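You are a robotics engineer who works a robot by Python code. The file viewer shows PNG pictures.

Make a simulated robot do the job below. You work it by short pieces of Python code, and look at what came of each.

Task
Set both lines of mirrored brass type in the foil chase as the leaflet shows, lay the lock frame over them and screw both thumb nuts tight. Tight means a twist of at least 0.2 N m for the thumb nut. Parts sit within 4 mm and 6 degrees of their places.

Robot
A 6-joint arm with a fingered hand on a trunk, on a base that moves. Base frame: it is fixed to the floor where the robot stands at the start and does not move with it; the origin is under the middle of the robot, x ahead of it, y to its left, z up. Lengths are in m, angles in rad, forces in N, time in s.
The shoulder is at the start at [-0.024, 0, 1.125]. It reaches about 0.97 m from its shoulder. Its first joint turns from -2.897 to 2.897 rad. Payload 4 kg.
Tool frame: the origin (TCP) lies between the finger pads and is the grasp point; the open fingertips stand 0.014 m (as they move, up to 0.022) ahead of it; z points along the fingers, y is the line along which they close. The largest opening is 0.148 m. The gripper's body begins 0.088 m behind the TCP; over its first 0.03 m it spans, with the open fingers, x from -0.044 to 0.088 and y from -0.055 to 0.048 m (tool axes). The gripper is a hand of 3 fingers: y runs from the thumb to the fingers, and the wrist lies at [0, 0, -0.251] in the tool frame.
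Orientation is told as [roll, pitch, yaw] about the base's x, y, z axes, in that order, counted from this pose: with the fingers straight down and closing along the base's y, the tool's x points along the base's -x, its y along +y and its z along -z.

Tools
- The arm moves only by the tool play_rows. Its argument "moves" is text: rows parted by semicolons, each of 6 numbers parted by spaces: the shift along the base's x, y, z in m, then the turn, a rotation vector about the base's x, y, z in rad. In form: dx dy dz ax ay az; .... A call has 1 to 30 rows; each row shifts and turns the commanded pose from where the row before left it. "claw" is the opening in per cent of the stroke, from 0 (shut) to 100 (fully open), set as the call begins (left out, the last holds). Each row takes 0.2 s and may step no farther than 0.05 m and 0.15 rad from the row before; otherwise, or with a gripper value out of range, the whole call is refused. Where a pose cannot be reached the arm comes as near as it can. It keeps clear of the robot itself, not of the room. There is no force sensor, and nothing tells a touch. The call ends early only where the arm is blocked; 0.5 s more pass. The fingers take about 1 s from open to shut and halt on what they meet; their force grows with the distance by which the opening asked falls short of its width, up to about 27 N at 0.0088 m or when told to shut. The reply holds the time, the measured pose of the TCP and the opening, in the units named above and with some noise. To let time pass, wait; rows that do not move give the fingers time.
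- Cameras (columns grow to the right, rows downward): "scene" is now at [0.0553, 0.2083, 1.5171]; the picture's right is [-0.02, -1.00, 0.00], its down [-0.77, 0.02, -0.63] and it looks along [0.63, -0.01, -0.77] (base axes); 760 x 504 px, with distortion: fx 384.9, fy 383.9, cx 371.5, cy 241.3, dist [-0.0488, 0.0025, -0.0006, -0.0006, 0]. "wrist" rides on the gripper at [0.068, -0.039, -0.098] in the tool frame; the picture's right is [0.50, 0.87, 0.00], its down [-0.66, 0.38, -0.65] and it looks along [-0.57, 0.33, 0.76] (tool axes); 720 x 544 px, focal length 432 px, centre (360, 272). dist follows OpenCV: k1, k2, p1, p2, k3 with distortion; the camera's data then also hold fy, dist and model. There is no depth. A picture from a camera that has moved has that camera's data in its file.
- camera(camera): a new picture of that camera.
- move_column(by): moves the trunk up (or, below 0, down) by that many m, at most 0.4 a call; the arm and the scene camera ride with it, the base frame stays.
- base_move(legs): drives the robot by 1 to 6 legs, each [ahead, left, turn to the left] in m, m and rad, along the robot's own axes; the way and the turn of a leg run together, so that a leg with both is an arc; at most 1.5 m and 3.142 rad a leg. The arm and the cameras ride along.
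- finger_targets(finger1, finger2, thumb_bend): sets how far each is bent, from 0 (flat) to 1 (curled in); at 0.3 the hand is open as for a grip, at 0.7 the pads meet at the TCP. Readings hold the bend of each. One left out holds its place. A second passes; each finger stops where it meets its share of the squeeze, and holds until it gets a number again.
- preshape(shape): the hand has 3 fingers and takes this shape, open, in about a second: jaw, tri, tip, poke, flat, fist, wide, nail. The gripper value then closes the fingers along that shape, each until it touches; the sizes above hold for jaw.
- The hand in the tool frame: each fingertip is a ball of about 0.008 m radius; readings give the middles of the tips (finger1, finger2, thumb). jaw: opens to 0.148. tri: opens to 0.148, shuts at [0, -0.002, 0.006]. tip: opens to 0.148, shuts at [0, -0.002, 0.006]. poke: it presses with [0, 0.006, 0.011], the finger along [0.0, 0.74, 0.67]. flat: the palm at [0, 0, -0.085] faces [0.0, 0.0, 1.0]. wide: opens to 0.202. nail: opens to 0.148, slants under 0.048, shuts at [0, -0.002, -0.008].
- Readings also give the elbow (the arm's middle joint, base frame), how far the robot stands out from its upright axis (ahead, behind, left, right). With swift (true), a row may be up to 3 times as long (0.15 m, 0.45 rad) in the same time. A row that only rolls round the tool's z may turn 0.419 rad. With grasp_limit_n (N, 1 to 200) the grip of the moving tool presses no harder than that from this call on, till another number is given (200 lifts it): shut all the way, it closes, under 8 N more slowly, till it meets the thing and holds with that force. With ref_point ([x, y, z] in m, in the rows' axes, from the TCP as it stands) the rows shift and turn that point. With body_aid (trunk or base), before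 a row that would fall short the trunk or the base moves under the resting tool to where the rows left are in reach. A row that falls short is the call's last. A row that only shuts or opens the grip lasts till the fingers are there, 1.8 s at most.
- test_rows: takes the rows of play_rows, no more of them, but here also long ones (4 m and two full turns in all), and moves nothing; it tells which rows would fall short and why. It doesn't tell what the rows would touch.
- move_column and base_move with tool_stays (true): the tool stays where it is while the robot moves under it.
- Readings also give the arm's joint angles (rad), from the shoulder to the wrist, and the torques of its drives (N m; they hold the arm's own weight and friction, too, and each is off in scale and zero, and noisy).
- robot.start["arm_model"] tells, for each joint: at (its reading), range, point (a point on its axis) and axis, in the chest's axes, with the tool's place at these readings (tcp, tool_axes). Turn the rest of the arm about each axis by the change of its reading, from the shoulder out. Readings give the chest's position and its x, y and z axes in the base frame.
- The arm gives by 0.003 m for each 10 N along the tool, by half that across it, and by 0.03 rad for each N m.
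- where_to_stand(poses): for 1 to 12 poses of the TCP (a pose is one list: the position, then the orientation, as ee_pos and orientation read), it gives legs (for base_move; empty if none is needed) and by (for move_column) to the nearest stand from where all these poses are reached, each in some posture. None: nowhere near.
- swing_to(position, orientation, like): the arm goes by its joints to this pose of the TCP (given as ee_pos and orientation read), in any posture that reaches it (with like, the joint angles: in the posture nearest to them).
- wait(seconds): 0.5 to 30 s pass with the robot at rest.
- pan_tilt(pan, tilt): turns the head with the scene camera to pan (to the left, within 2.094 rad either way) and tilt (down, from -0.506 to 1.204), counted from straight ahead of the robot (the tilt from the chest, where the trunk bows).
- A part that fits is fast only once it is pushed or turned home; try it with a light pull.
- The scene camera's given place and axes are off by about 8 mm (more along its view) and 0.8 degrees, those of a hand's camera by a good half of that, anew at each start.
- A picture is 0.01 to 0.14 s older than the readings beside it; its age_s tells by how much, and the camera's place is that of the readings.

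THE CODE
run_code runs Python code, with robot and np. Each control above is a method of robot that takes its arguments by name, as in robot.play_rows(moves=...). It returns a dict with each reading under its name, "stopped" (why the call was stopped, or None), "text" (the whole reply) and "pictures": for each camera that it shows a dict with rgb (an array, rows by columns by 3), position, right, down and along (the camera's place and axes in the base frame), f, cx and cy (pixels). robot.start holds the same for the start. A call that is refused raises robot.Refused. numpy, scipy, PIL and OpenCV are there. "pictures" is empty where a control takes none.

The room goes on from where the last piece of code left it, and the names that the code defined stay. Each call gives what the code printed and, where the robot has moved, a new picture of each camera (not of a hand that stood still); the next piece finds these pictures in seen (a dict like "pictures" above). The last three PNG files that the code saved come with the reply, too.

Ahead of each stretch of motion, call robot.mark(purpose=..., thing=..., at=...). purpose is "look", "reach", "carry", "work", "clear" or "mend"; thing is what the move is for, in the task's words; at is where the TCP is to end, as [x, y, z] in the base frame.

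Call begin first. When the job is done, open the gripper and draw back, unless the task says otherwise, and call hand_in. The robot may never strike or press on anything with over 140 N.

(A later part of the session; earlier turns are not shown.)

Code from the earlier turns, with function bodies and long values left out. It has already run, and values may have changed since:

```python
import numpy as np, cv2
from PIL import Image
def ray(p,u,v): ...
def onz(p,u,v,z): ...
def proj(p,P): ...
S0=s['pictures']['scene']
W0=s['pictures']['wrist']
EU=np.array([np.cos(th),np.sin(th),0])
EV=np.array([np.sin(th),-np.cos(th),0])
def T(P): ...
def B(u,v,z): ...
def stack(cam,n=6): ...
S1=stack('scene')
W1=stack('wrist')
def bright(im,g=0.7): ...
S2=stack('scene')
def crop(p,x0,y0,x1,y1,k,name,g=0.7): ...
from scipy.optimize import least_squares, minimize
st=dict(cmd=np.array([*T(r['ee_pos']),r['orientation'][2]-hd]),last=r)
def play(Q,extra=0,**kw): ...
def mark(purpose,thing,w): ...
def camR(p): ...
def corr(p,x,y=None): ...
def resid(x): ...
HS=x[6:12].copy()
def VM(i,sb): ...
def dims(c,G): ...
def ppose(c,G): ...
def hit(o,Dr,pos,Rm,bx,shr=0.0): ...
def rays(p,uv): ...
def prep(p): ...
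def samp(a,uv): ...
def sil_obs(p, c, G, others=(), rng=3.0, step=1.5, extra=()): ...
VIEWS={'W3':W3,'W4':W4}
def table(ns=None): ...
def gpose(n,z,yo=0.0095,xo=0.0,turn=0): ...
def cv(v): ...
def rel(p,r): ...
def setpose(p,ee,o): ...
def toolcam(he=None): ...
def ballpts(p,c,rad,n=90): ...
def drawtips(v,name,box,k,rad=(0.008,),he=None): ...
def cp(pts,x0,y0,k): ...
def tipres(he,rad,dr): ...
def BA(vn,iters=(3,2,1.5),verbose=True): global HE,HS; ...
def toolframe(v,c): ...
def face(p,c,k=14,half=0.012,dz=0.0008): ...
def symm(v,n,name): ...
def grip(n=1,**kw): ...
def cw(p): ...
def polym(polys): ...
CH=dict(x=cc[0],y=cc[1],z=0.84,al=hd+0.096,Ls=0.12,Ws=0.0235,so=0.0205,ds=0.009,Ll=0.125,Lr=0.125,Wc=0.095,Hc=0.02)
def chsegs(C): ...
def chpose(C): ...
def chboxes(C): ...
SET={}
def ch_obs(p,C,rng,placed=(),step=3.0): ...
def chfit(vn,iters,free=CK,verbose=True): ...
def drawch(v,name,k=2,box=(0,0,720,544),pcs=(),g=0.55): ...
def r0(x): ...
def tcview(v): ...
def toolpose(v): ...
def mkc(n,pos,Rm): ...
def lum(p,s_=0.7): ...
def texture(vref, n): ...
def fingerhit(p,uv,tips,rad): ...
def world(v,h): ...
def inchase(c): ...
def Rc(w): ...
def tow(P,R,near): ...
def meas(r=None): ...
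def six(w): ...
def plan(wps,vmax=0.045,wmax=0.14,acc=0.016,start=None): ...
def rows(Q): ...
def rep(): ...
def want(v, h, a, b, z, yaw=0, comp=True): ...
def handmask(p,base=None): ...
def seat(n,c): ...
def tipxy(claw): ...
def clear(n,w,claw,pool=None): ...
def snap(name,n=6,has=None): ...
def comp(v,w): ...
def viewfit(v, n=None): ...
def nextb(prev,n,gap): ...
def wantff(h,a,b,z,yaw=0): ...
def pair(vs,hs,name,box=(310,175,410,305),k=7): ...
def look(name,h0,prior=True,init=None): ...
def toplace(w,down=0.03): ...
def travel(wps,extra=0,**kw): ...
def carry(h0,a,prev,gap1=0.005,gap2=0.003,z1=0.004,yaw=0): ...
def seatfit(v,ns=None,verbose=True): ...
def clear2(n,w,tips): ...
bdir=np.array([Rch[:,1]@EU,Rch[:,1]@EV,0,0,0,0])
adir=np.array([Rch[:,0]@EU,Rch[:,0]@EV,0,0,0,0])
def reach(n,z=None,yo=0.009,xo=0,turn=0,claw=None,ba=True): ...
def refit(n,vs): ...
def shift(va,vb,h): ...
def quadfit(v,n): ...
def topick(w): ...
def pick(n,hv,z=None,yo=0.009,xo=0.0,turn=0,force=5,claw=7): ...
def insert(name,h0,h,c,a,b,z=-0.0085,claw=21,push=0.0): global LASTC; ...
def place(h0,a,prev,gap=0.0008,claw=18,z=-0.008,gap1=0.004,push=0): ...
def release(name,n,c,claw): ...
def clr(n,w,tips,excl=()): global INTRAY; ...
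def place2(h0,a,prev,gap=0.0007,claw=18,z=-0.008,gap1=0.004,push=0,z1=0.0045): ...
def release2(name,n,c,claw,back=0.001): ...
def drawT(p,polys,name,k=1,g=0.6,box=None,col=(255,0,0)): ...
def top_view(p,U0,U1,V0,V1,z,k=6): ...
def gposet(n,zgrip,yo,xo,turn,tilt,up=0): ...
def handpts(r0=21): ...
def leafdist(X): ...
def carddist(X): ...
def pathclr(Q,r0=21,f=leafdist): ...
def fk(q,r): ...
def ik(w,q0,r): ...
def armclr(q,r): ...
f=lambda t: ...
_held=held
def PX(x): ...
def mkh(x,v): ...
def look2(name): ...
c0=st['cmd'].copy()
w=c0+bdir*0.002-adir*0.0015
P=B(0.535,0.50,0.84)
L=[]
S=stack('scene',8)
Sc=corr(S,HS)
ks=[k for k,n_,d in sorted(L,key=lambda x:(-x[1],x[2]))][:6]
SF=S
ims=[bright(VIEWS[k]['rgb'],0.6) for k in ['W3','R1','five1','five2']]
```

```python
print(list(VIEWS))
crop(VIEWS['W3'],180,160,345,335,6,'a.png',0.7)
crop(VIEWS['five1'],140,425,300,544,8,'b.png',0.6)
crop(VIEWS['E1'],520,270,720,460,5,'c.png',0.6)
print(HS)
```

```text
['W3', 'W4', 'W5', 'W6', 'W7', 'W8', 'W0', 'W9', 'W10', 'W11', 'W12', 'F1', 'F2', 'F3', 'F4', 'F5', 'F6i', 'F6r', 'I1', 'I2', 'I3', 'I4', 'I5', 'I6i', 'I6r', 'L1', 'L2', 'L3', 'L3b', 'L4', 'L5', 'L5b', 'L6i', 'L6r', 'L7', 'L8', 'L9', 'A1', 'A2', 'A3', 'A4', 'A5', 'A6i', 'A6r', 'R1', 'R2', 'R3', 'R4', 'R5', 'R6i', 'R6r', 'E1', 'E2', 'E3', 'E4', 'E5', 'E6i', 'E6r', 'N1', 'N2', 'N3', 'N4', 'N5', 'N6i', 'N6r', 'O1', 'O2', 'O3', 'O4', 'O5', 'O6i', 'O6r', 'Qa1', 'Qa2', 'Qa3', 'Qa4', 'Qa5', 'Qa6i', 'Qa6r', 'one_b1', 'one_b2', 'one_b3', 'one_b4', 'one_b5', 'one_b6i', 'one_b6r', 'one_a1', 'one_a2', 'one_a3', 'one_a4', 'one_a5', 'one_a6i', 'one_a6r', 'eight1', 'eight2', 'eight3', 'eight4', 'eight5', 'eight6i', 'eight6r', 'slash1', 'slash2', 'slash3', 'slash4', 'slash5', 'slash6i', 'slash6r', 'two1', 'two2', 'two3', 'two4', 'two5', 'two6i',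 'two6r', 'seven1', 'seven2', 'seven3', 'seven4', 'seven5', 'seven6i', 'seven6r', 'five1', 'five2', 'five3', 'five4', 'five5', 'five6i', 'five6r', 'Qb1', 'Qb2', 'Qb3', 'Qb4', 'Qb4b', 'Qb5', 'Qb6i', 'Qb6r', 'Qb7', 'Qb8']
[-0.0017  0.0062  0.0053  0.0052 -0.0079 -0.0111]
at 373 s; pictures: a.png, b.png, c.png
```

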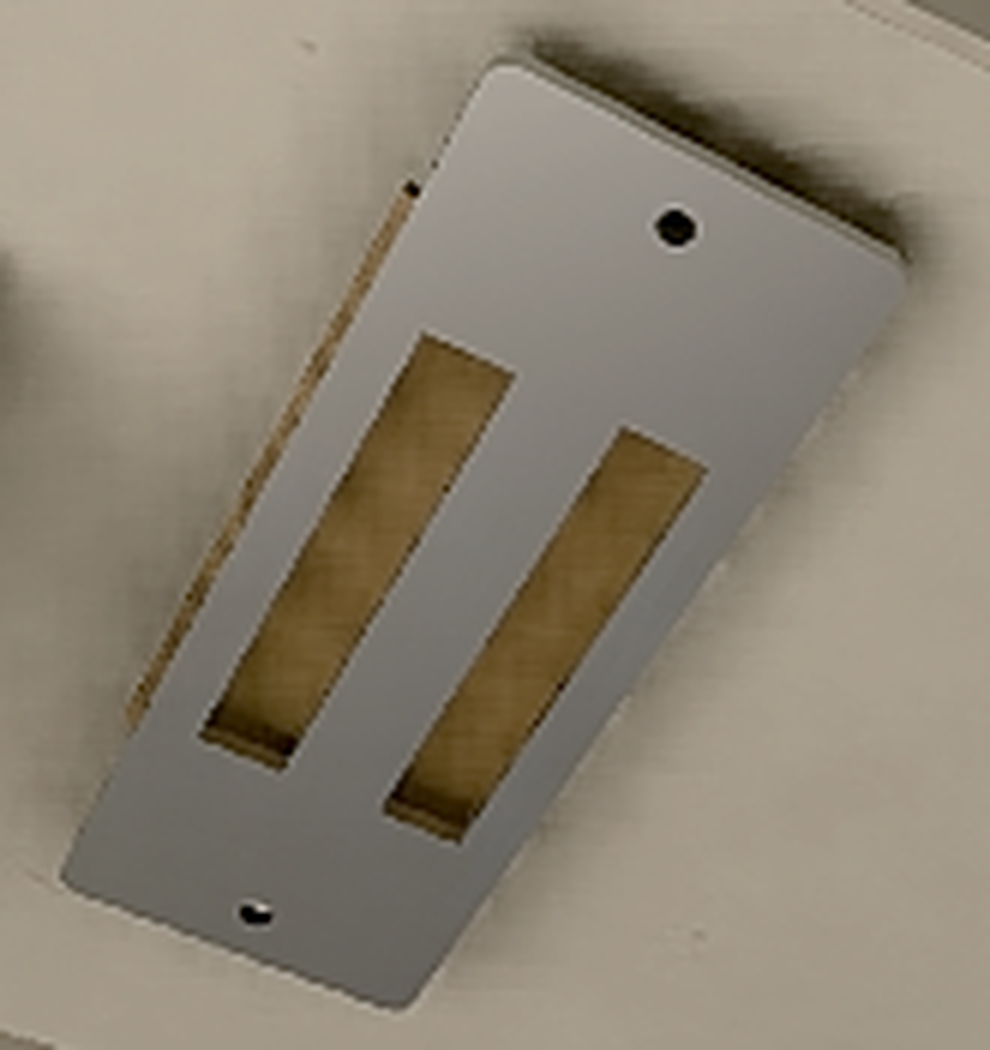

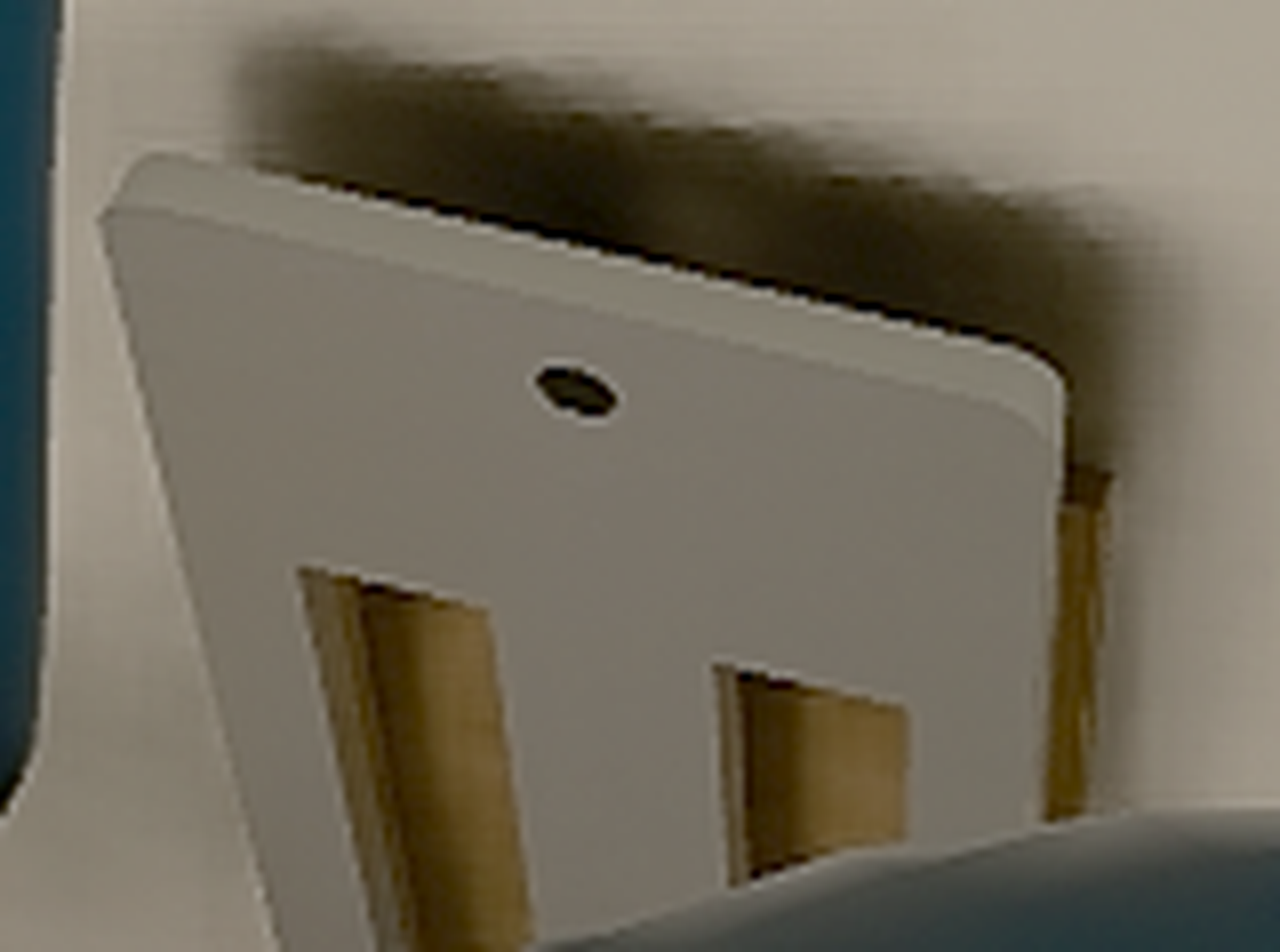

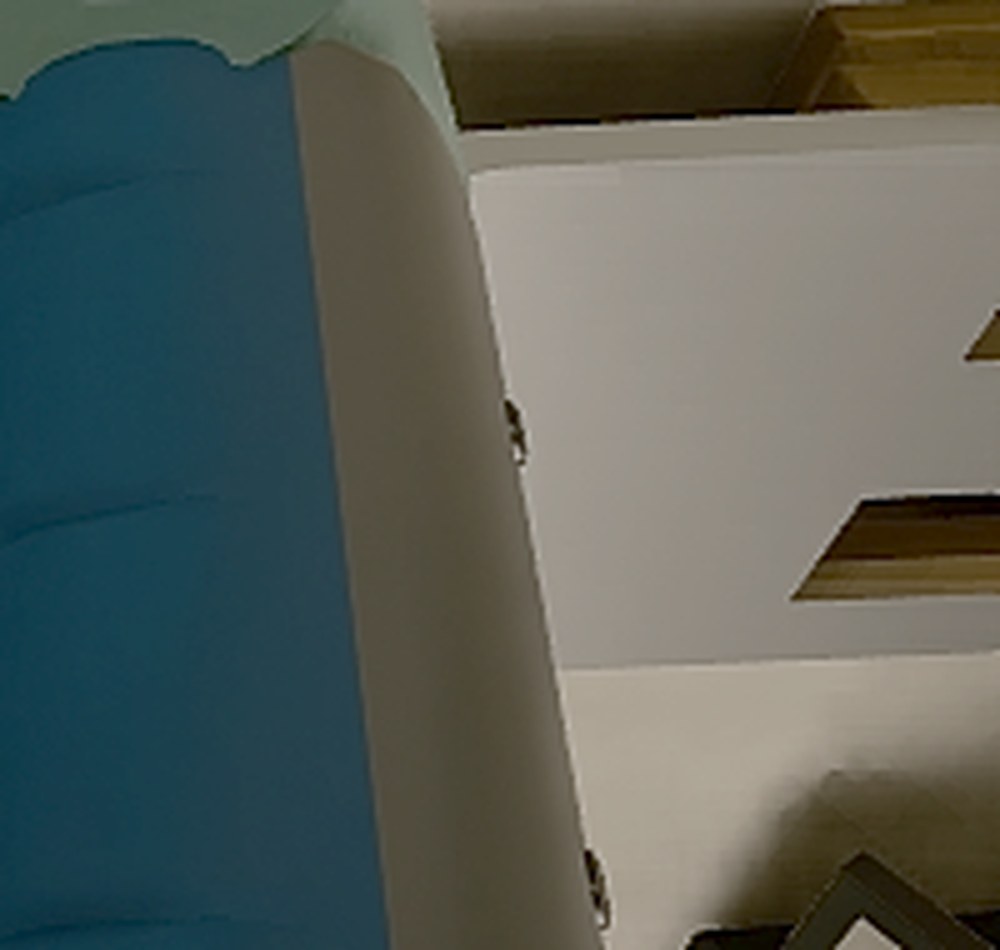

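```python
def cpx(pts,o,k): return np.array(pts,float)/k-0.5+o
# feature: ('h',s) hole; ('w',s,t,outer)
OB=[(cv('W3'),[('h',-1),('h',1),('w',-1,-1,1),('w',-1,-1,-1),('w',1,-1,1),('w',1,-1,-1),('w',-1,1,-1),('w',-1,1,1),('w',1,1,-1),('w',1,1,1)],cpx([(676,228),(256,913),(422,332),(516,375),(198,738),(283,772),(623,426),(709,468),(383,812),(461,845)],(180,160),6),0.002),
(cv('five1'),[('h',-1),('w',-1,-1,1),('w',-1,-1,-1),('w',-1,1,-1),('w',-1,1,1)],cpx([(576,392),(298,567),(490,608),(711,663),(908,707)],(140,425),8),0.0007),
(cv('E1'),[('w',-1,1,-1),('w',-1,-1,-1),('w',-1,-1,1)],cpx([(963,359),(862,498),(790,600)],(520,270),5),0.0007),
(Sc,[('h',1),('h',-1),('w',1,1,1),('w',1,1,-1),('w',-1,1,1),('w',-1,1,-1),('w',1,-1,-1),('w',1,-1,1),('w',-1,-1,-1),('w',-1,-1,1)],cpx([(287,187),(323,810),(186,305),(254,308),(201,662),(273,663),(337,312),(405,314),(361,668),(436,672)],(435,35),8),0.003)]
FR=dict(U=0.535,V=0.5,z=0.84,th=0.0,Lw=0.124,Ww=0.019,aw=0.021,sh=0.108,L=0.25,W=0.09,t=0.006,rh=0.0035)
def frp(F,s,t,z=0): 
    es=np.cos(F['th'])*EV+np.sin(F['th'])*EU; et=np.cos(F['th'])*EU-np.sin(F['th'])*EV
    return B(F['U'],F['V'],F['z']+z)+es*s+et*t
def feat(F,f_): return frp(F,f_[1]*F['sh'],0) if f_[0]=='h' else frp(F,f_[1]*F['Lw']/2,f_[2]*(F['aw']+f_[3]*F['Ww']/2))
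ks=['U','V','z','th','Lw','Ww','aw','sh']
def res(x):
    F=dict(FR,**dict(zip(ks,x))); out=[]
    for i,(p,fs,uv,sg) in enumerate(OB):
        d=x[8+3*i:11+3*i]; out+=[(proj(p,np.array([feat(F,f_) for f_ in fs])+d)-uv).ravel()/0.4,d/sg]
    return np.concatenate(out)
so=least_squares(res,np.r_[[FR[k] for k in ks],np.zeros(12)],x_scale=1e-3); FR.update(zip(ks,so.x)); print({k:round(float(v),4) for k,v in FR.items()}); print(np.round(so.x[8:]*1000,1),np.round(so.fun,1))
def frloc(F,P):
    d=P-frp(F,0,0); return np.array([d@(frp(F,1,0)-frp(F,0,0)),d@(frp(F,0,1)-frp(F,0,0)),d[2]])
for nm,i,o,k,pts in(('W3',0,(180,160),6,[(700,155),(230,960),(300,430),(700,590),(180,660)]),('five1',1,(140,425),8,[(600,315),(200,640),(1045,700)]),('E1',2,(520,270),5,[(700,160),(700,665)])):
    print(nm,[np.round(frloc(FR,onz(OB[i][0],*uv,FR['z']+so.x[10+3*i])-so.x[8+3*i:11+3*i])*1000,1)[:2].tolist() for uv in cpx(pts,o,k)])
print(CH)
```

```text
{'U': 0.5264, 'V': 0.4594, 'z': 0.8375, 'th': -0.0459, 'Lw': 0.1236, 'Ww': 0.0192, 'aw': 0.021, 'sh': 0.1078, 'L': 0.25, 'W': 0.09, 't': 0.006, 'rh': 0.0035}
[ 0.6  1.  -1.9 -0.2 -0.2  0.   0.1 -0.   0.1 -0.9  1.3  1.6] [-0.1 -0.1  0.3  0.8  0.6 -0.4 -0.   0.1  0.1 -0.1 -0.3  0.   0.   0.2
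  0.6  0.2 -1.1 -0.1 -0.3 -0.3  0.3  0.5 -0.9 -0.  -0.  -0.2 -0.6 -0.7
  0.5  1.4 -0.1 -0.3  0.2 -0.2 -0.2  0.1 -0.4  0.3  0.6 -0.3 -0.3 -0.
  0.2 -0.1  0.1 -0.3  0.7  1.3 -0.4 -0.5  0.  -0.2  0.1  0.1 -0.8  0.4
  0.  -0.5  0.2 -0.2  0.6  0.2 -0.2 -0.5 -0.3 -0.3  0.4  0.5]
W3 [[-123.8, -3.1], [125.6, 0.2], [-27.4, -42.1], [-32.8, 43.0], [42.5, -41.6]]
five1 [[-122.0, 3.0], [-40.4, -43.1], [-70.0, 44.2]]
E1 [[-99.5, 42.7], [-66.9, -43.5]]
{'x': np.float64(0.710408719563378), 'y': np.float64(0.008065363449600944), 'z': np.float64(0.8408012999453099), 'al': np.float64(-1.0231219428545457), 'Ls': 0.122, 'Ws': 0.0238, 'so': 0.021, 'ds': 0.01, 'Ll': 0.125, 'Lr': 0.125, 'Wc': 0.1, 'Hc': 0.0211}
at 373 s; pictures: none, as the robot has not moved
```

```python
FR['W']=0.086
def loc(i,o,k,uv,z): return np.round(frloc(FR,onz(OB[i][0],*cpx([uv],o,k)[0],z+so.x[10+3*i])-so.x[8+3*i:11+3*i])*1000,1)
def onplane(i,o,k,uv,ax,val):
    o_,d=ray(OB[i][0],*cpx([uv],o,k)[0]); a=frloc(FR,o_-so.x[8+3*i:11+3*i]); b=frloc(FR,o_+d-so.x[8+3*i:11+3*i])-a; return np.round((a+b*(val-a[ax])/b[ax])*1000,1)
print('five1 block foot',loc(1,(140,425),8,(1113,472),0.8197),loc(1,(140,425),8,(1085,815),0.8197))
print('E1 block foot',loc(2,(520,270),5,(820,10),0.8197),loc(2,(520,270),5,(995,3),0.8197))
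print('W3 block foot',loc(0,(180,160),6,(405,183),0.8197),loc(0,(180,160),6,(124,725),0.8197))
print('scene block foot',loc(3,(435,35),8,(125,292),0.8197),loc(3,(435,35),8,(136,755),0.8197))
print('thick five1',onplane(1,(140,425),8,(615,255),0,-0.122),'E1',onplane(2,(520,270),5,(700,117),1,0.0427))
for i in range(4): print(np.round(frloc(FR,OB[i][0]['position'])*1000))
crop(VIEWS['E1'],640,255,720,320,14,'a.png',0.6); crop(VIEWS['five1'],255,465,295,535,14,'b.png',0.5); crop(VIEWS['seven1'],630,455,720,544,12,'c.png',0.6)
```

```text
five1 block foot [-79.3  45.  -17.8] [ -3.5  44.7 -17.8]
E1 block foot [-79.3  44.1 -17.8] [-62.5  43.7 -17.8]
W3 block foot [-78.5 -45.  -17.8] [ 84.7 -44.3 -17.8]
scene block foot [ 84.2  43.3 -17.8] [-79.5  44.9 -17.8]
thick five1 [-122.     2.    -5.4] E1 [-96.7  42.7  -5.5]
[-359.  -73.  418.]
[-420.   83.  150.]
[-229.  192.  140.]
[-610.  184.  650.]
at 373 s; pictures: a.png, b.png, c.png
```

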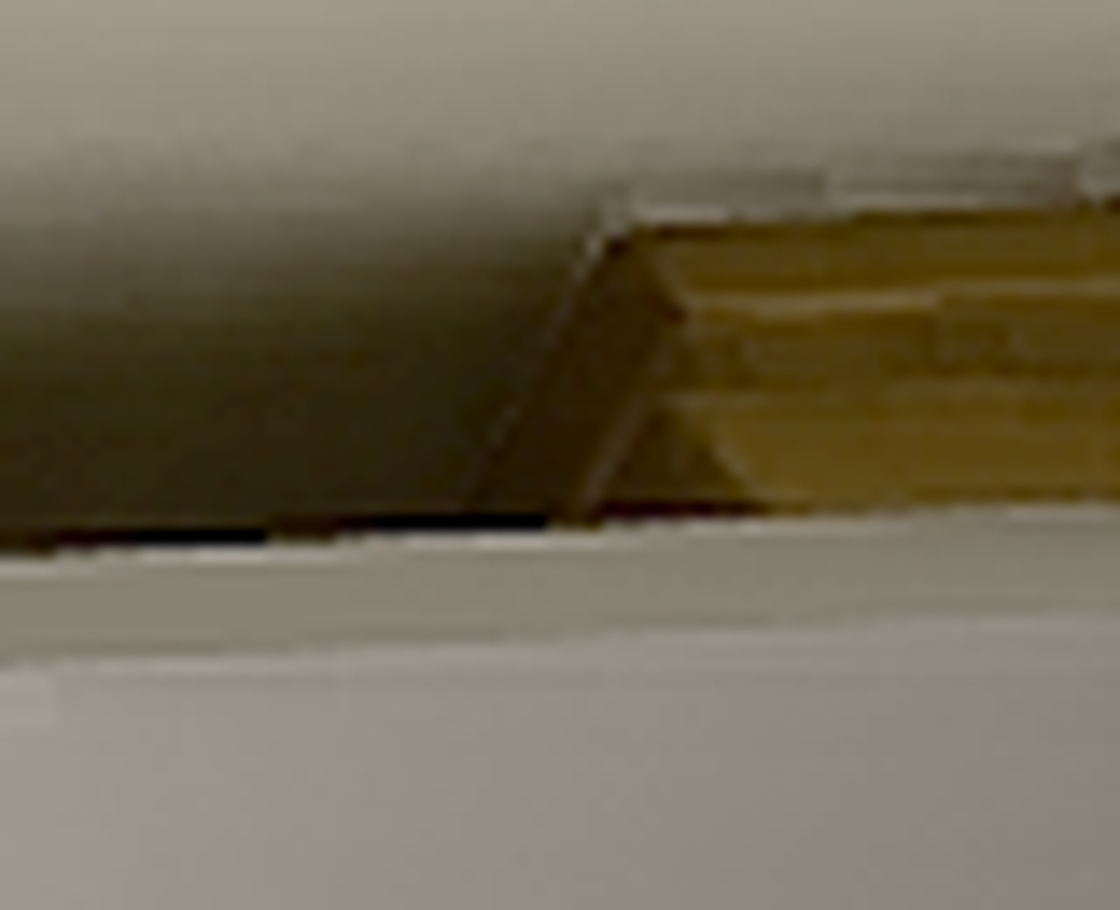

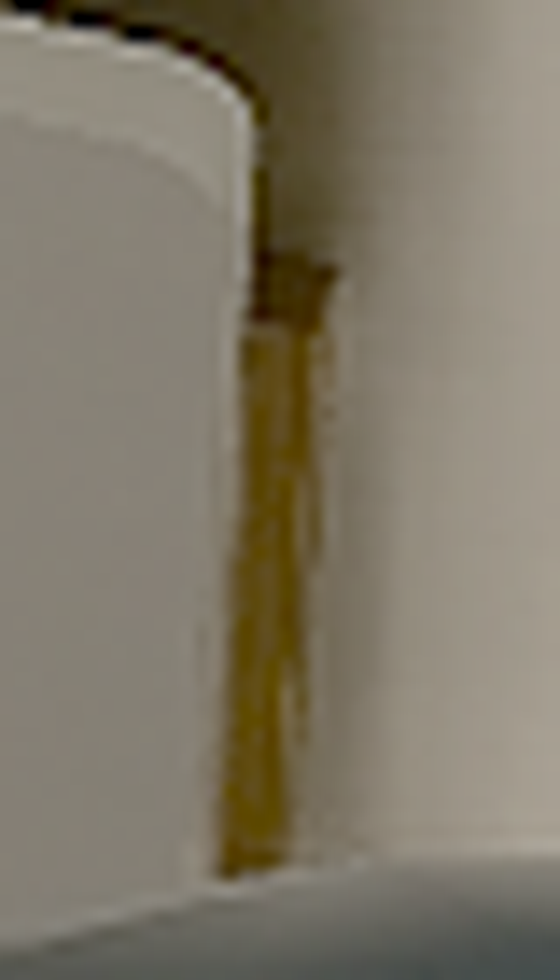

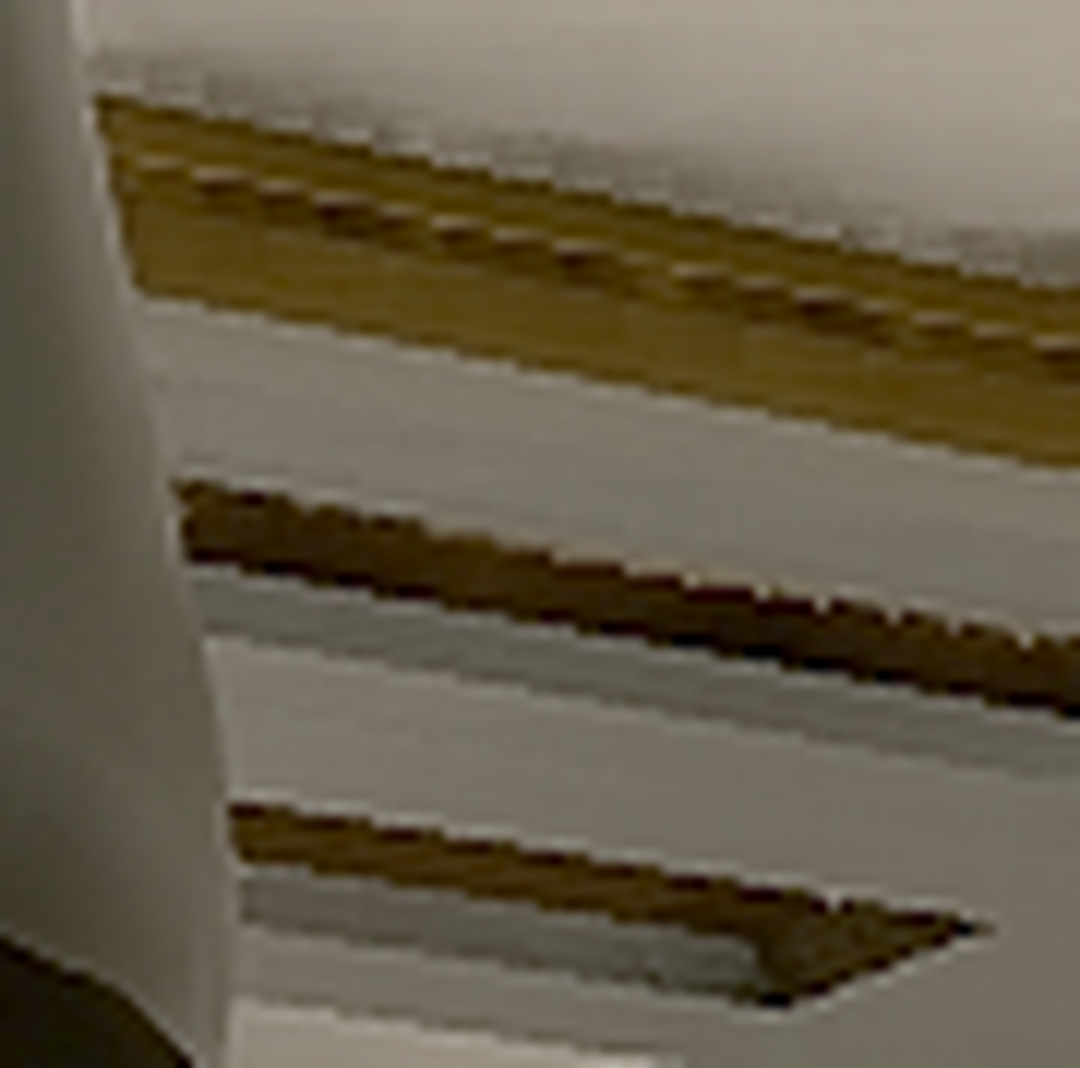

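```python
o=(640,255)
print('foot',loc(2,o,14,(622,228),0.8197)); q=onplane(2,o,14,(688,302),1,0.0443); print('base top',q)
for uv in [(650,395),(682,400),(1000,392)]: print(uv,loc(2,o,14,uv,FR['z']+q[2]/1000))
t_=loc(2,o,14,(682,400),FR['z']+q[2]/1000)[1]/1000; print(onplane(2,o,14,(760,500),1,t_))
OB.append((cv('seven1'),)); so.x=np.r_[so.x,0,0,0]; o=(630,455)
print('s1 foot',loc(4,o,12,(500,178),0.8197),'base top',onplane(4,o,12,(490,235),1,0.0443),'frame lower edge',onplane(4,o,12,(470,350),1,0.043),'window edge',loc(4,o,12,(450,530),FR['z']),loc(4,o,12,(440,680),FR['z']),loc(4,o,12,(430,835),FR['z']),loc(4,o,12,(430,950),FR['z']),loc(4,o,12,(420,1030),FR['z']))
print(np.round(frloc(FR,cv('seven1')['position'])*1000))
# the studs, from views at the chase
def chloc(P): cp_,Rch=chpose(CH); return (P-cp_)@Rch
ks=['two6r','seven6r','five4','five5','five6r','Qb4','Qb5','Qb7','Qb8','O6r','O4','N6r','eight4','eight5','one_a4','slash4','two4','seven4']
cp_,Rch=chpose(CH); rowsL=[];rowsR=[]
for sg,rows_ in((1,rowsL),(-1,rowsR)):
    for k in VIEWS:
        if 'placed' not in VIEWS[k]: continue
        p=cv(k); uv=proj(p,cp_+Rch@[0,sg*0.1078,0.008])[0]
        if 25<uv[0]<695 and 25<uv[1]<520 and not(uv[1]>225 and (uv[0]<170 or 480<uv[0]<650)): rows_.append((k,uv))
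print(len(rowsL),len(rowsR))
def cyl(P,r,h,Rm): 
    a=np.linspace(0,2*np.pi,25); c=np.stack([r*np.cos(a),r*np.sin(a),0*a],1); return [P+c@Rm.T,P+(c+[0,0,h])@Rm.T]
ims=[]
for sg,rows_ in((1,rowsL),(-1,rowsR)):
    sel=[rows_[int(i)] for i in np.linspace(0,len(rows_)-1,6)]; print([k for k,_ in sel])
    ims.append(np.hstack([np.array(drawT(cv(k),cyl(cp_+Rch@[0,sg*0.1078,0],0.003,0.017,Rch),None,4,0.6,(int(uv[0])-30,int(uv[1])-30,int(uv[0])+30,int(uv[1])+30))) for k,uv in sel]))
Image.fromarray(np.vstack(ims)).save('a.png')
```

```text
foot [-79.3  44.5 -17.8]
base top [-79.   44.3 -14.2]
(650, 395) [-78.4  39.9 -14.2]
(682, 400) [-77.2  39.6 -14.2]
(1000, 392) [-66.2  39.1 -14.2]
[-77.5  39.6  -9.1]
s1 foot [-30.3  43.3 -17.8] base top [-36.   44.3 -12.7] frame lower edge [-42.1  43.   -4.8] window edge [-32.8  29.    0. ] [-13.1   9.1   0. ] [  9.4 -13.6   0. ] [ 28.2 -31.9   0. ] [ 41.5 -45.8   0. ]
[-396.  280.  142.]
26 14
['R4', 'E6r', 'O4', 'seven6r', 'Qb4', 'Qb8']
['W9', 'W11', 'F5', 'F6r', 'seven6i', 'Qb5']
at 373 s; pictures: a.png
```

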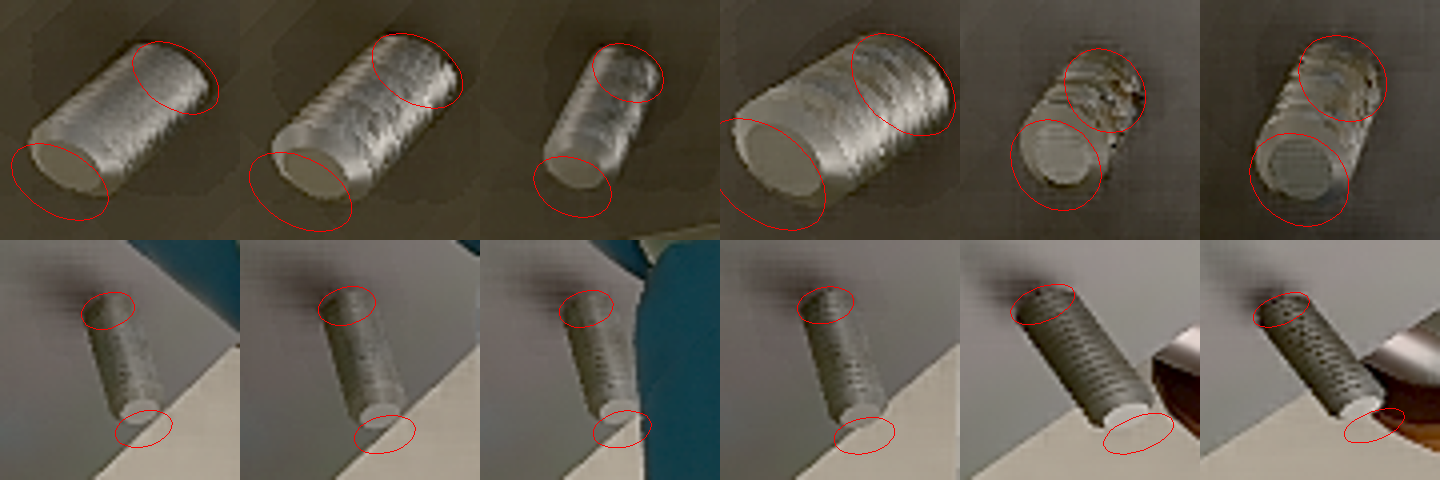

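```python
pics={k:v for k,v in globals().items() if isinstance(v,dict) and 'rgb' in v and 'position' in v}
print([(k,v['rgb'].shape[1],np.round(T(v['position']),2).tolist()) for k,v in pics.items()])
Pn=B(0.063,0.125,0.826); L=[]
for k in VIEWS:
    p=cv(k); uv=proj(p,Pn)[0]
    if (Pn-p['position'])@p['along']>0 and 20<uv[0]<700 and 20<uv[1]<530 and (165<uv[0]<300 or 385<uv[0]<490): L.append((k,uv,np.linalg.norm(Pn-p['position'])))
L.sort(key=lambda x:x[2]); print([(k,round(float(d),2)) for k,_,d in L])
sel=[L[int(i)] for i in np.linspace(0,len(L)-1,8)]; print([s[0] for s in sel])
ims=[np.array(drawT(cv(k),[],None,6,0.4,(int(uv[0])-30,int(uv[1])-25,int(uv[0])+30,int(uv[1])+25))) for k,uv,_ in sel]
Image.fromarray(np.vstack([np.hstack(ims[:4]),np.hstack(ims[4:])])).save('a.png')
Image.fromarray(bright(VIEWS['Qa4']['rgb'],0.5)).resize((1440,1088),Image.LANCZOS).save('b.png')
```

```text
[('v', 720, [0.38, 0.35, 0.96]), ('S0', 760, [-0.23, -0.15, 1.52]), ('W0', 720, [-0.15, 0.18, 1.25]), ('S1', 760, [0.46, -0.37, 1.52]), ('W1', 720, [0.19, -0.15, 1.25]), ('S2', 760, [0.46, -0.39, 1.49]), ('S3', 760, [0.74, -0.14, 1.49]), ('W3', 720, [0.47, 0.1, 1.25]), ('W4', 720, [0.82, 0.34, 1.09]), ('p', 720, [0.38, 0.36, 0.96]), ('W5', 720, [0.82, 0.3, 0.99]), ('S5', 760, [0.74, -0.14, 1.49]), ('W6', 720, [0.82, 0.3, 0.95]), ('W7', 720, [0.82, 0.3, 0.95]), ('W8', 720, [0.28, 0.41, 1.0]), ('S12', 760, [0.74, -0.14, 1.49]), ('S', 760, [0.74, -0.14, 1.49]), ('Sc', 760, [0.74, -0.14, 1.49]), ('SF', 760, [0.74, -0.14, 1.49])]
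[('Qa6r', 0.35), ('Qa6i', 0.35), ('Qa4', 0.35), ('Qa5', 0.35), ('one_b6i', 0.36), ('one_b6r', 0.36), ('one_a6r', 0.36), ('one_a6i', 0.36), ('one_b5', 0.36), ('one_b4', 0.36), ('one_a5', 0.37), ('one_a4', 0.37), ('eight6r', 0.37), ('eight6i', 0.37), ('eight5', 0.37), ('eight4', 0.38), ('slash6r', 0.38), ('slash6i', 0.38), ('slash5', 0.38), ('two6i', 0.38), ('slash4', 0.38), ('two6r', 0.38), ('two5', 0.39), ('two4', 0.39), ('seven6r', 0.39), ('seven6i', 0.39), ('seven5', 0.39), ('seven4', 0.4), ('L6r', 0.4), ('L6i', 0.4), ('L7', 0.4), ('L8', 0.4), ('L9', 0.4), ('L5', 0.4), ('L5b', 0.4), ('L4', 0.4), ('A6r', 0.41), ('A6i', 0.41), ('A5', 0.41), ('A4', 0.41), ('R6i', 0.42), ('R6r', 0.42), ('R5', 0.42), ('R4', 0.42), ('E6i', 0.42), ('E6r', 0.42), ('E5', 0.43), ('E4', 0.43), ('N6i', 0.43), ('N6r', 0.43), ('N5', 0.44), ('N4', 0.44), ('O6i', 0.44), ('O6r', 0.44), ('O5', 0.44), ('O4', 0.45), ('W0', 0.49)]
['Qa6r', 'one_b5', 'slash6r', 'seven6r', 'L9', 'R6i', 'N6i', 'W0']
at 373 s; pictures: a.png, b.png
```

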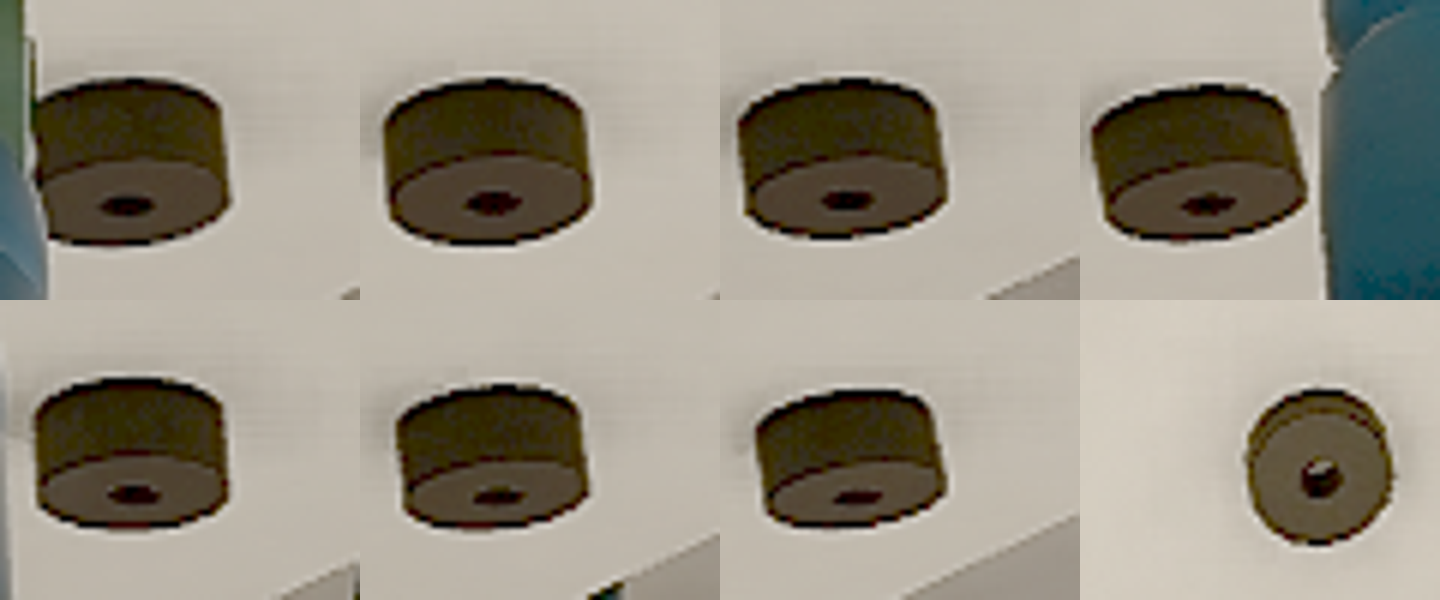

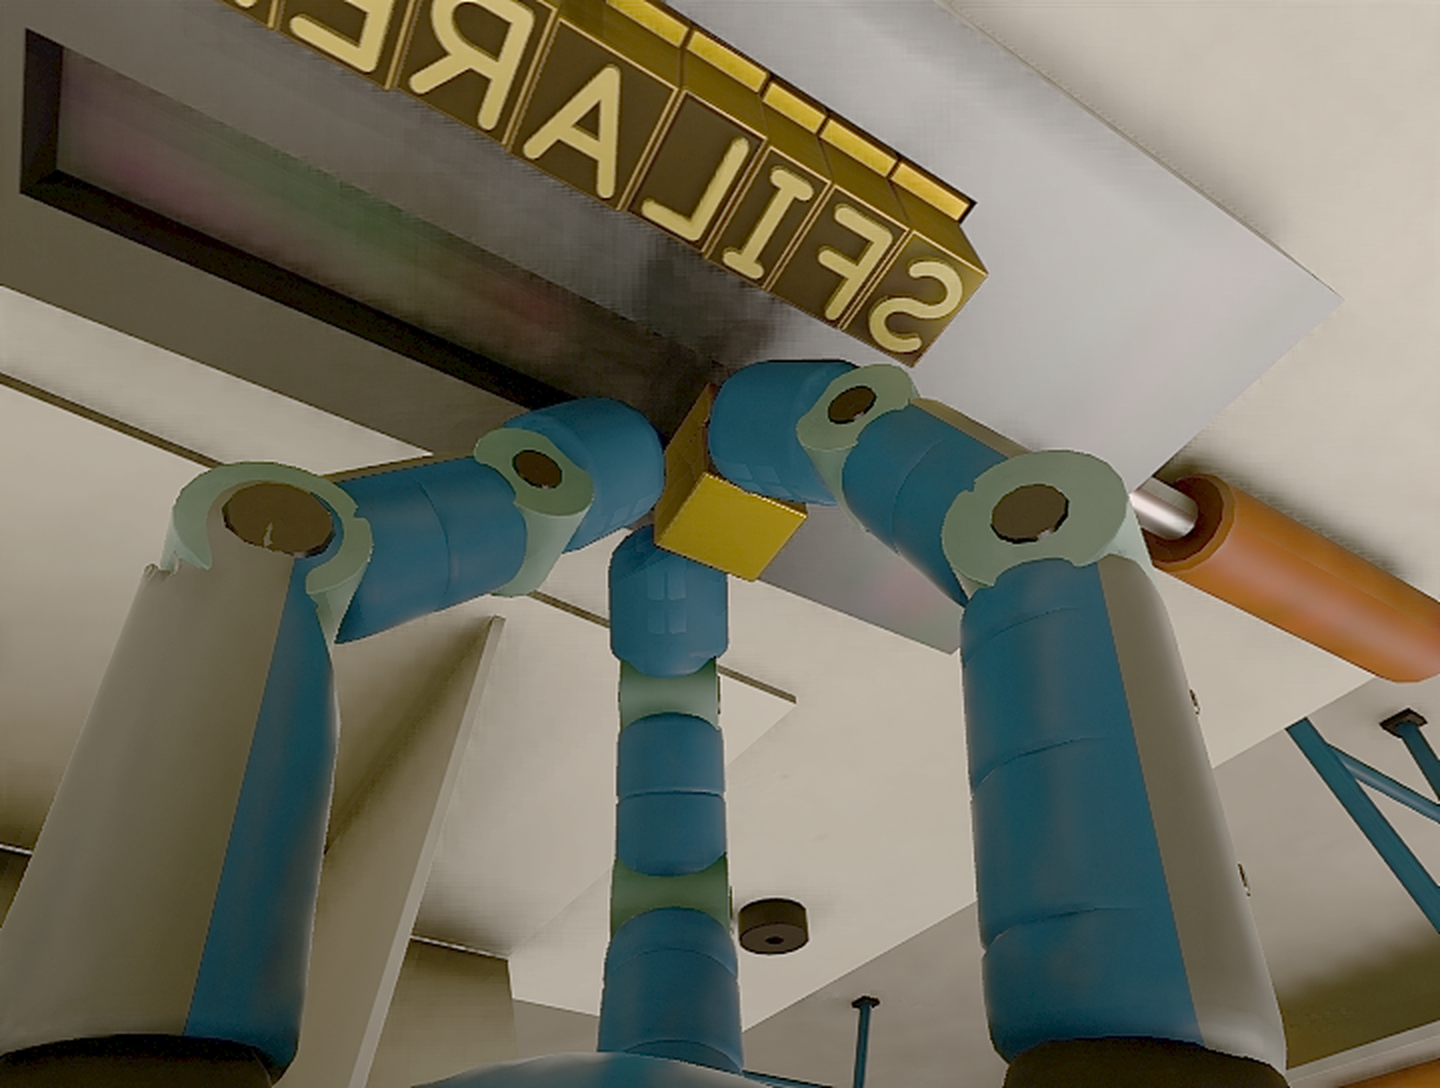

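```python
def up(p,k=1.9,g=0.7): 
    im=Image.fromarray(bright(p['rgb'],g)); return im.resize((int(im.size[0]*k),int(im.size[1]*k)),Image.LANCZOS)
up(S0).save('a.png'); up(W0).save('b.png'); up(S1).save('c.png')
```

```text
at 373 s; pictures: a.png, b.png, c.png
```

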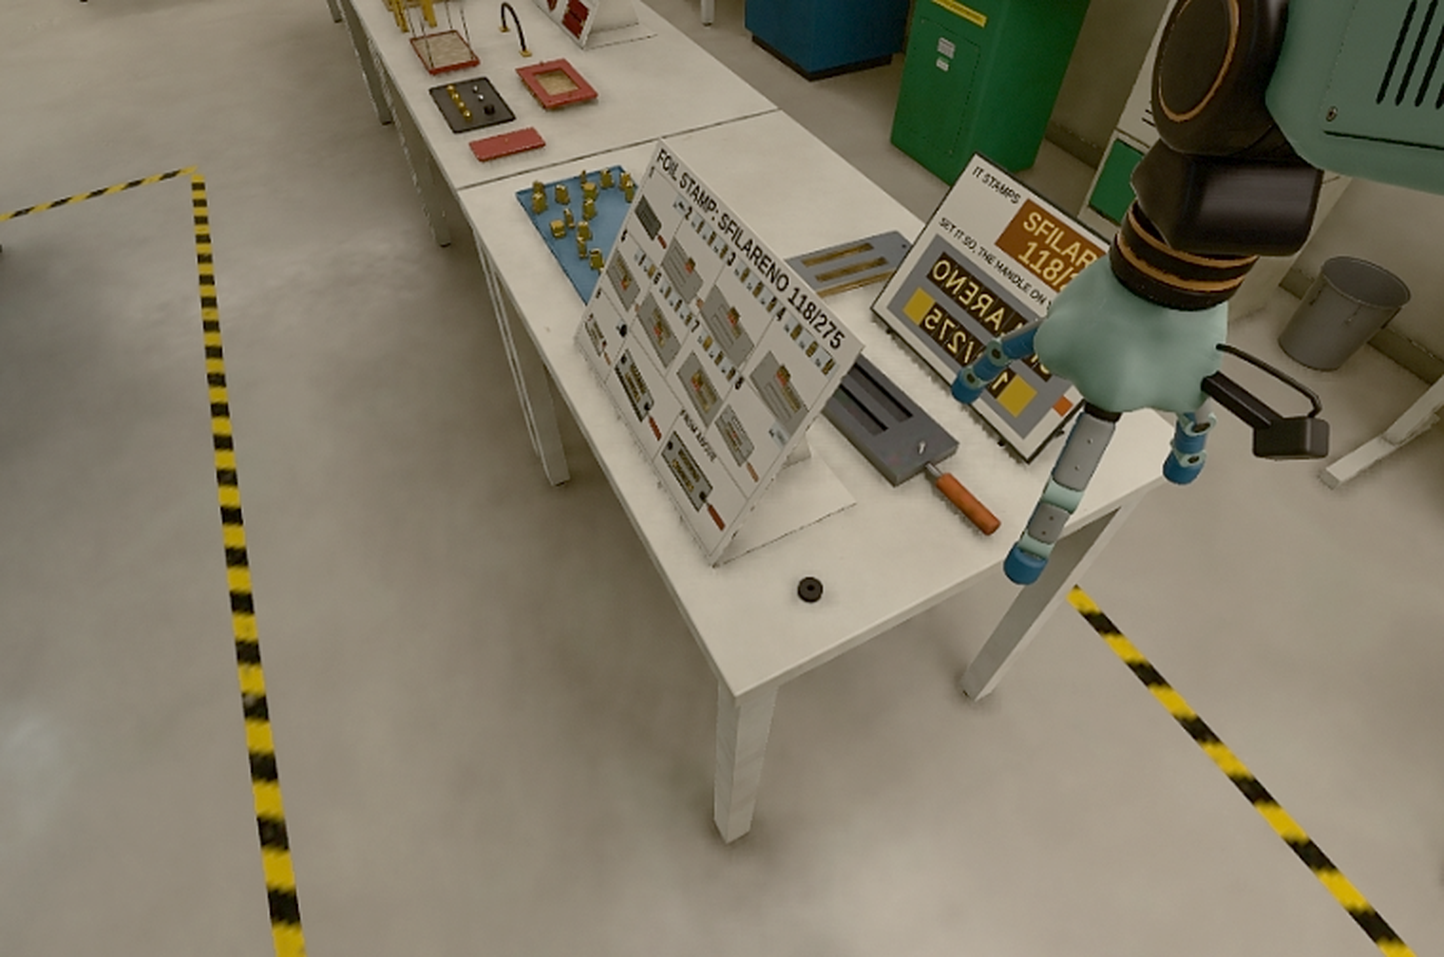

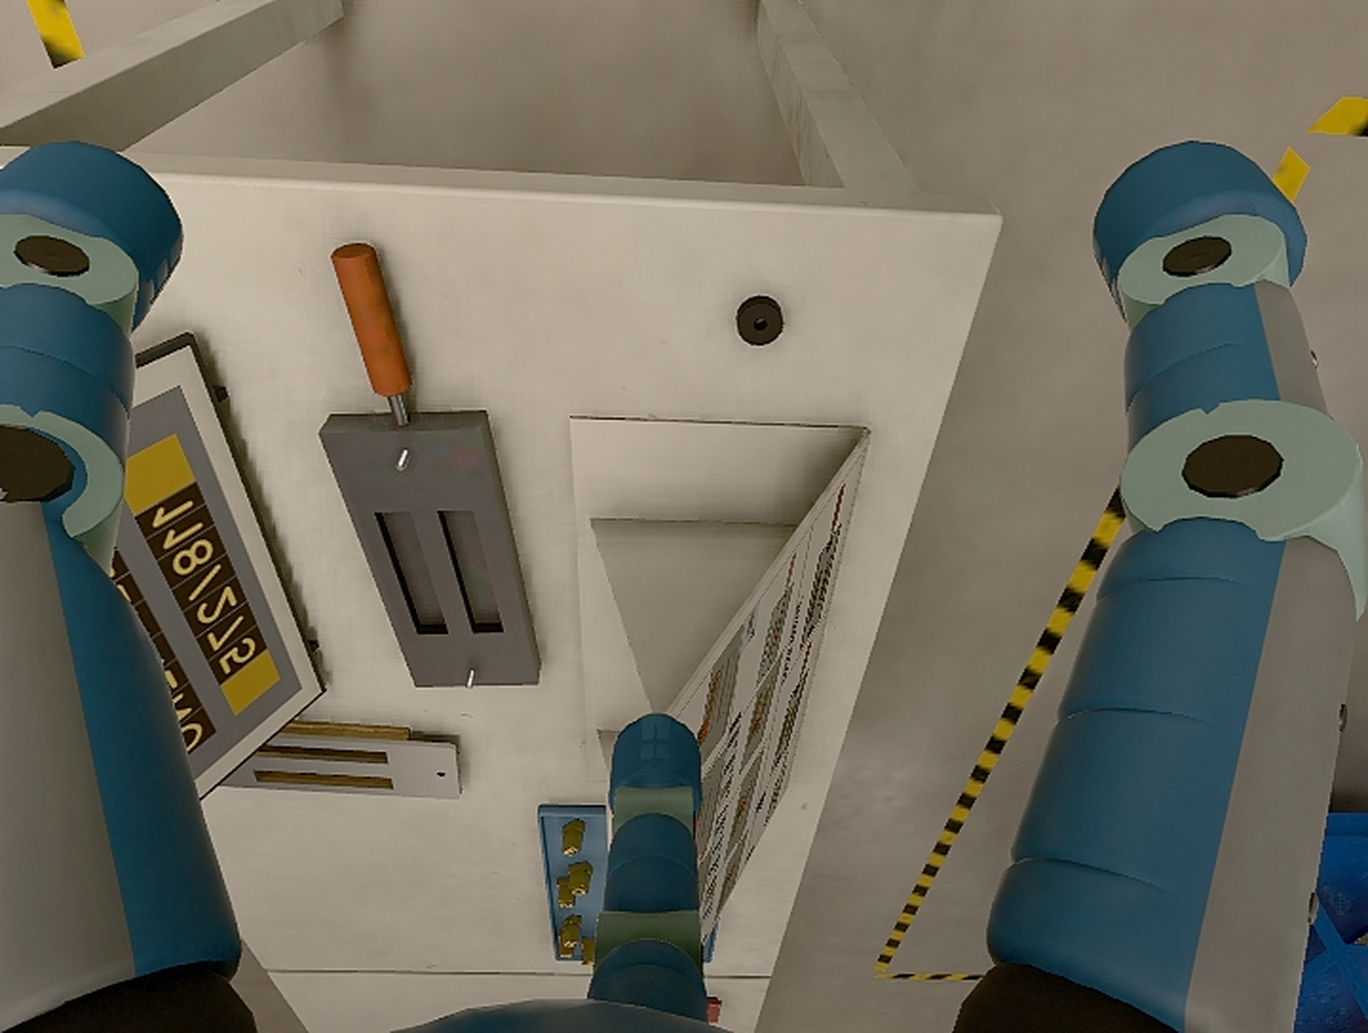

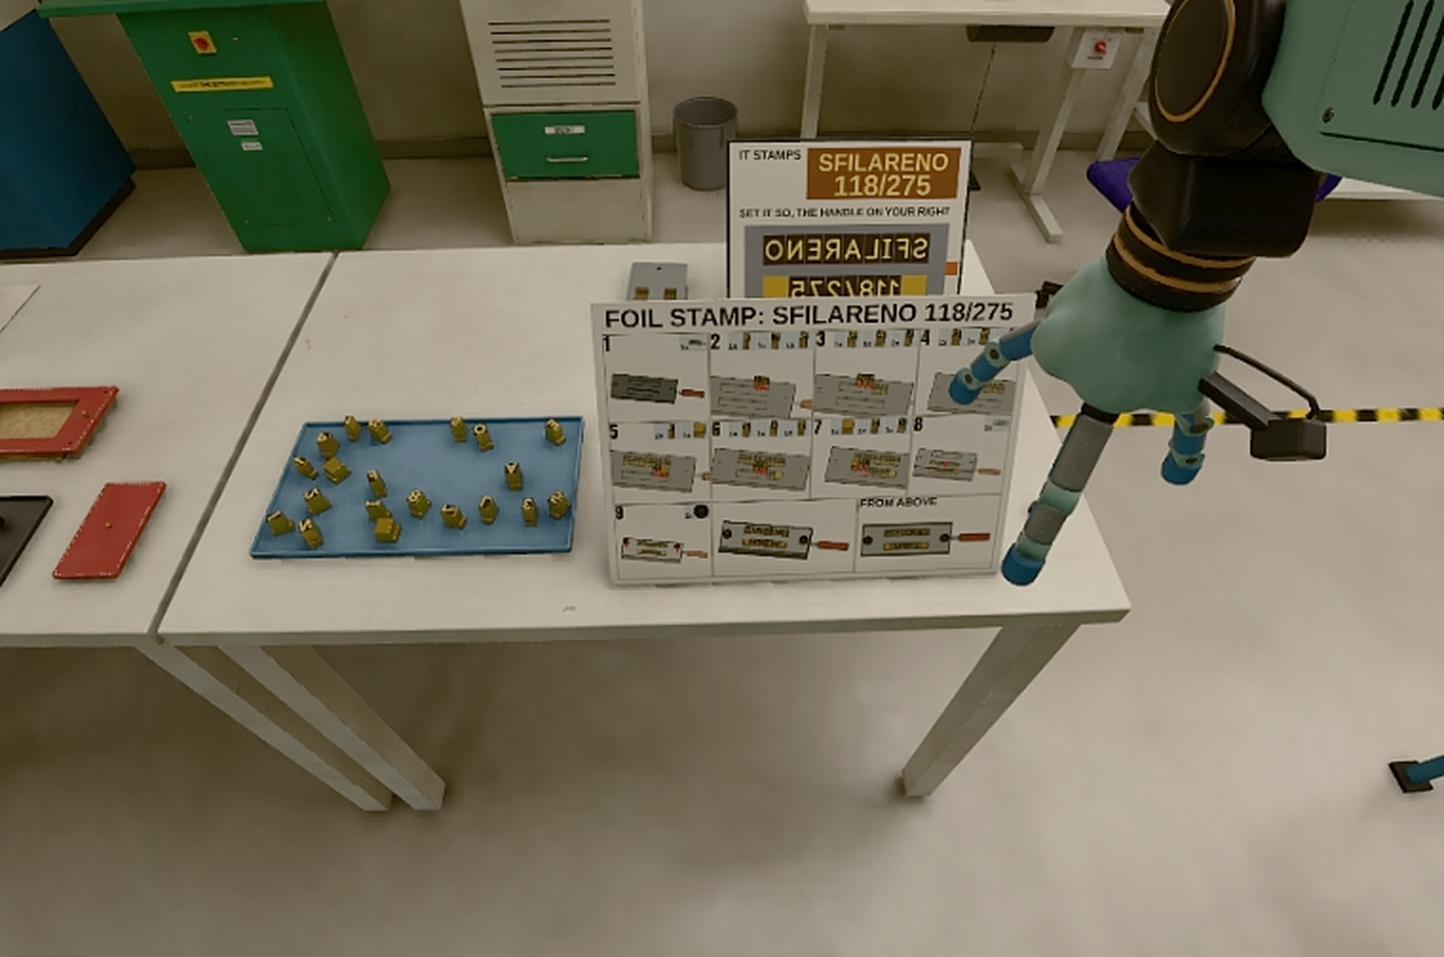

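```python
crop(SF,0,215,130,300,11,'a.png',0.5)
up(W1).save('b.png'); up(S2).save('c.png')
```

```text
at 373 s; pictures: a.png, b.png, c.png
```

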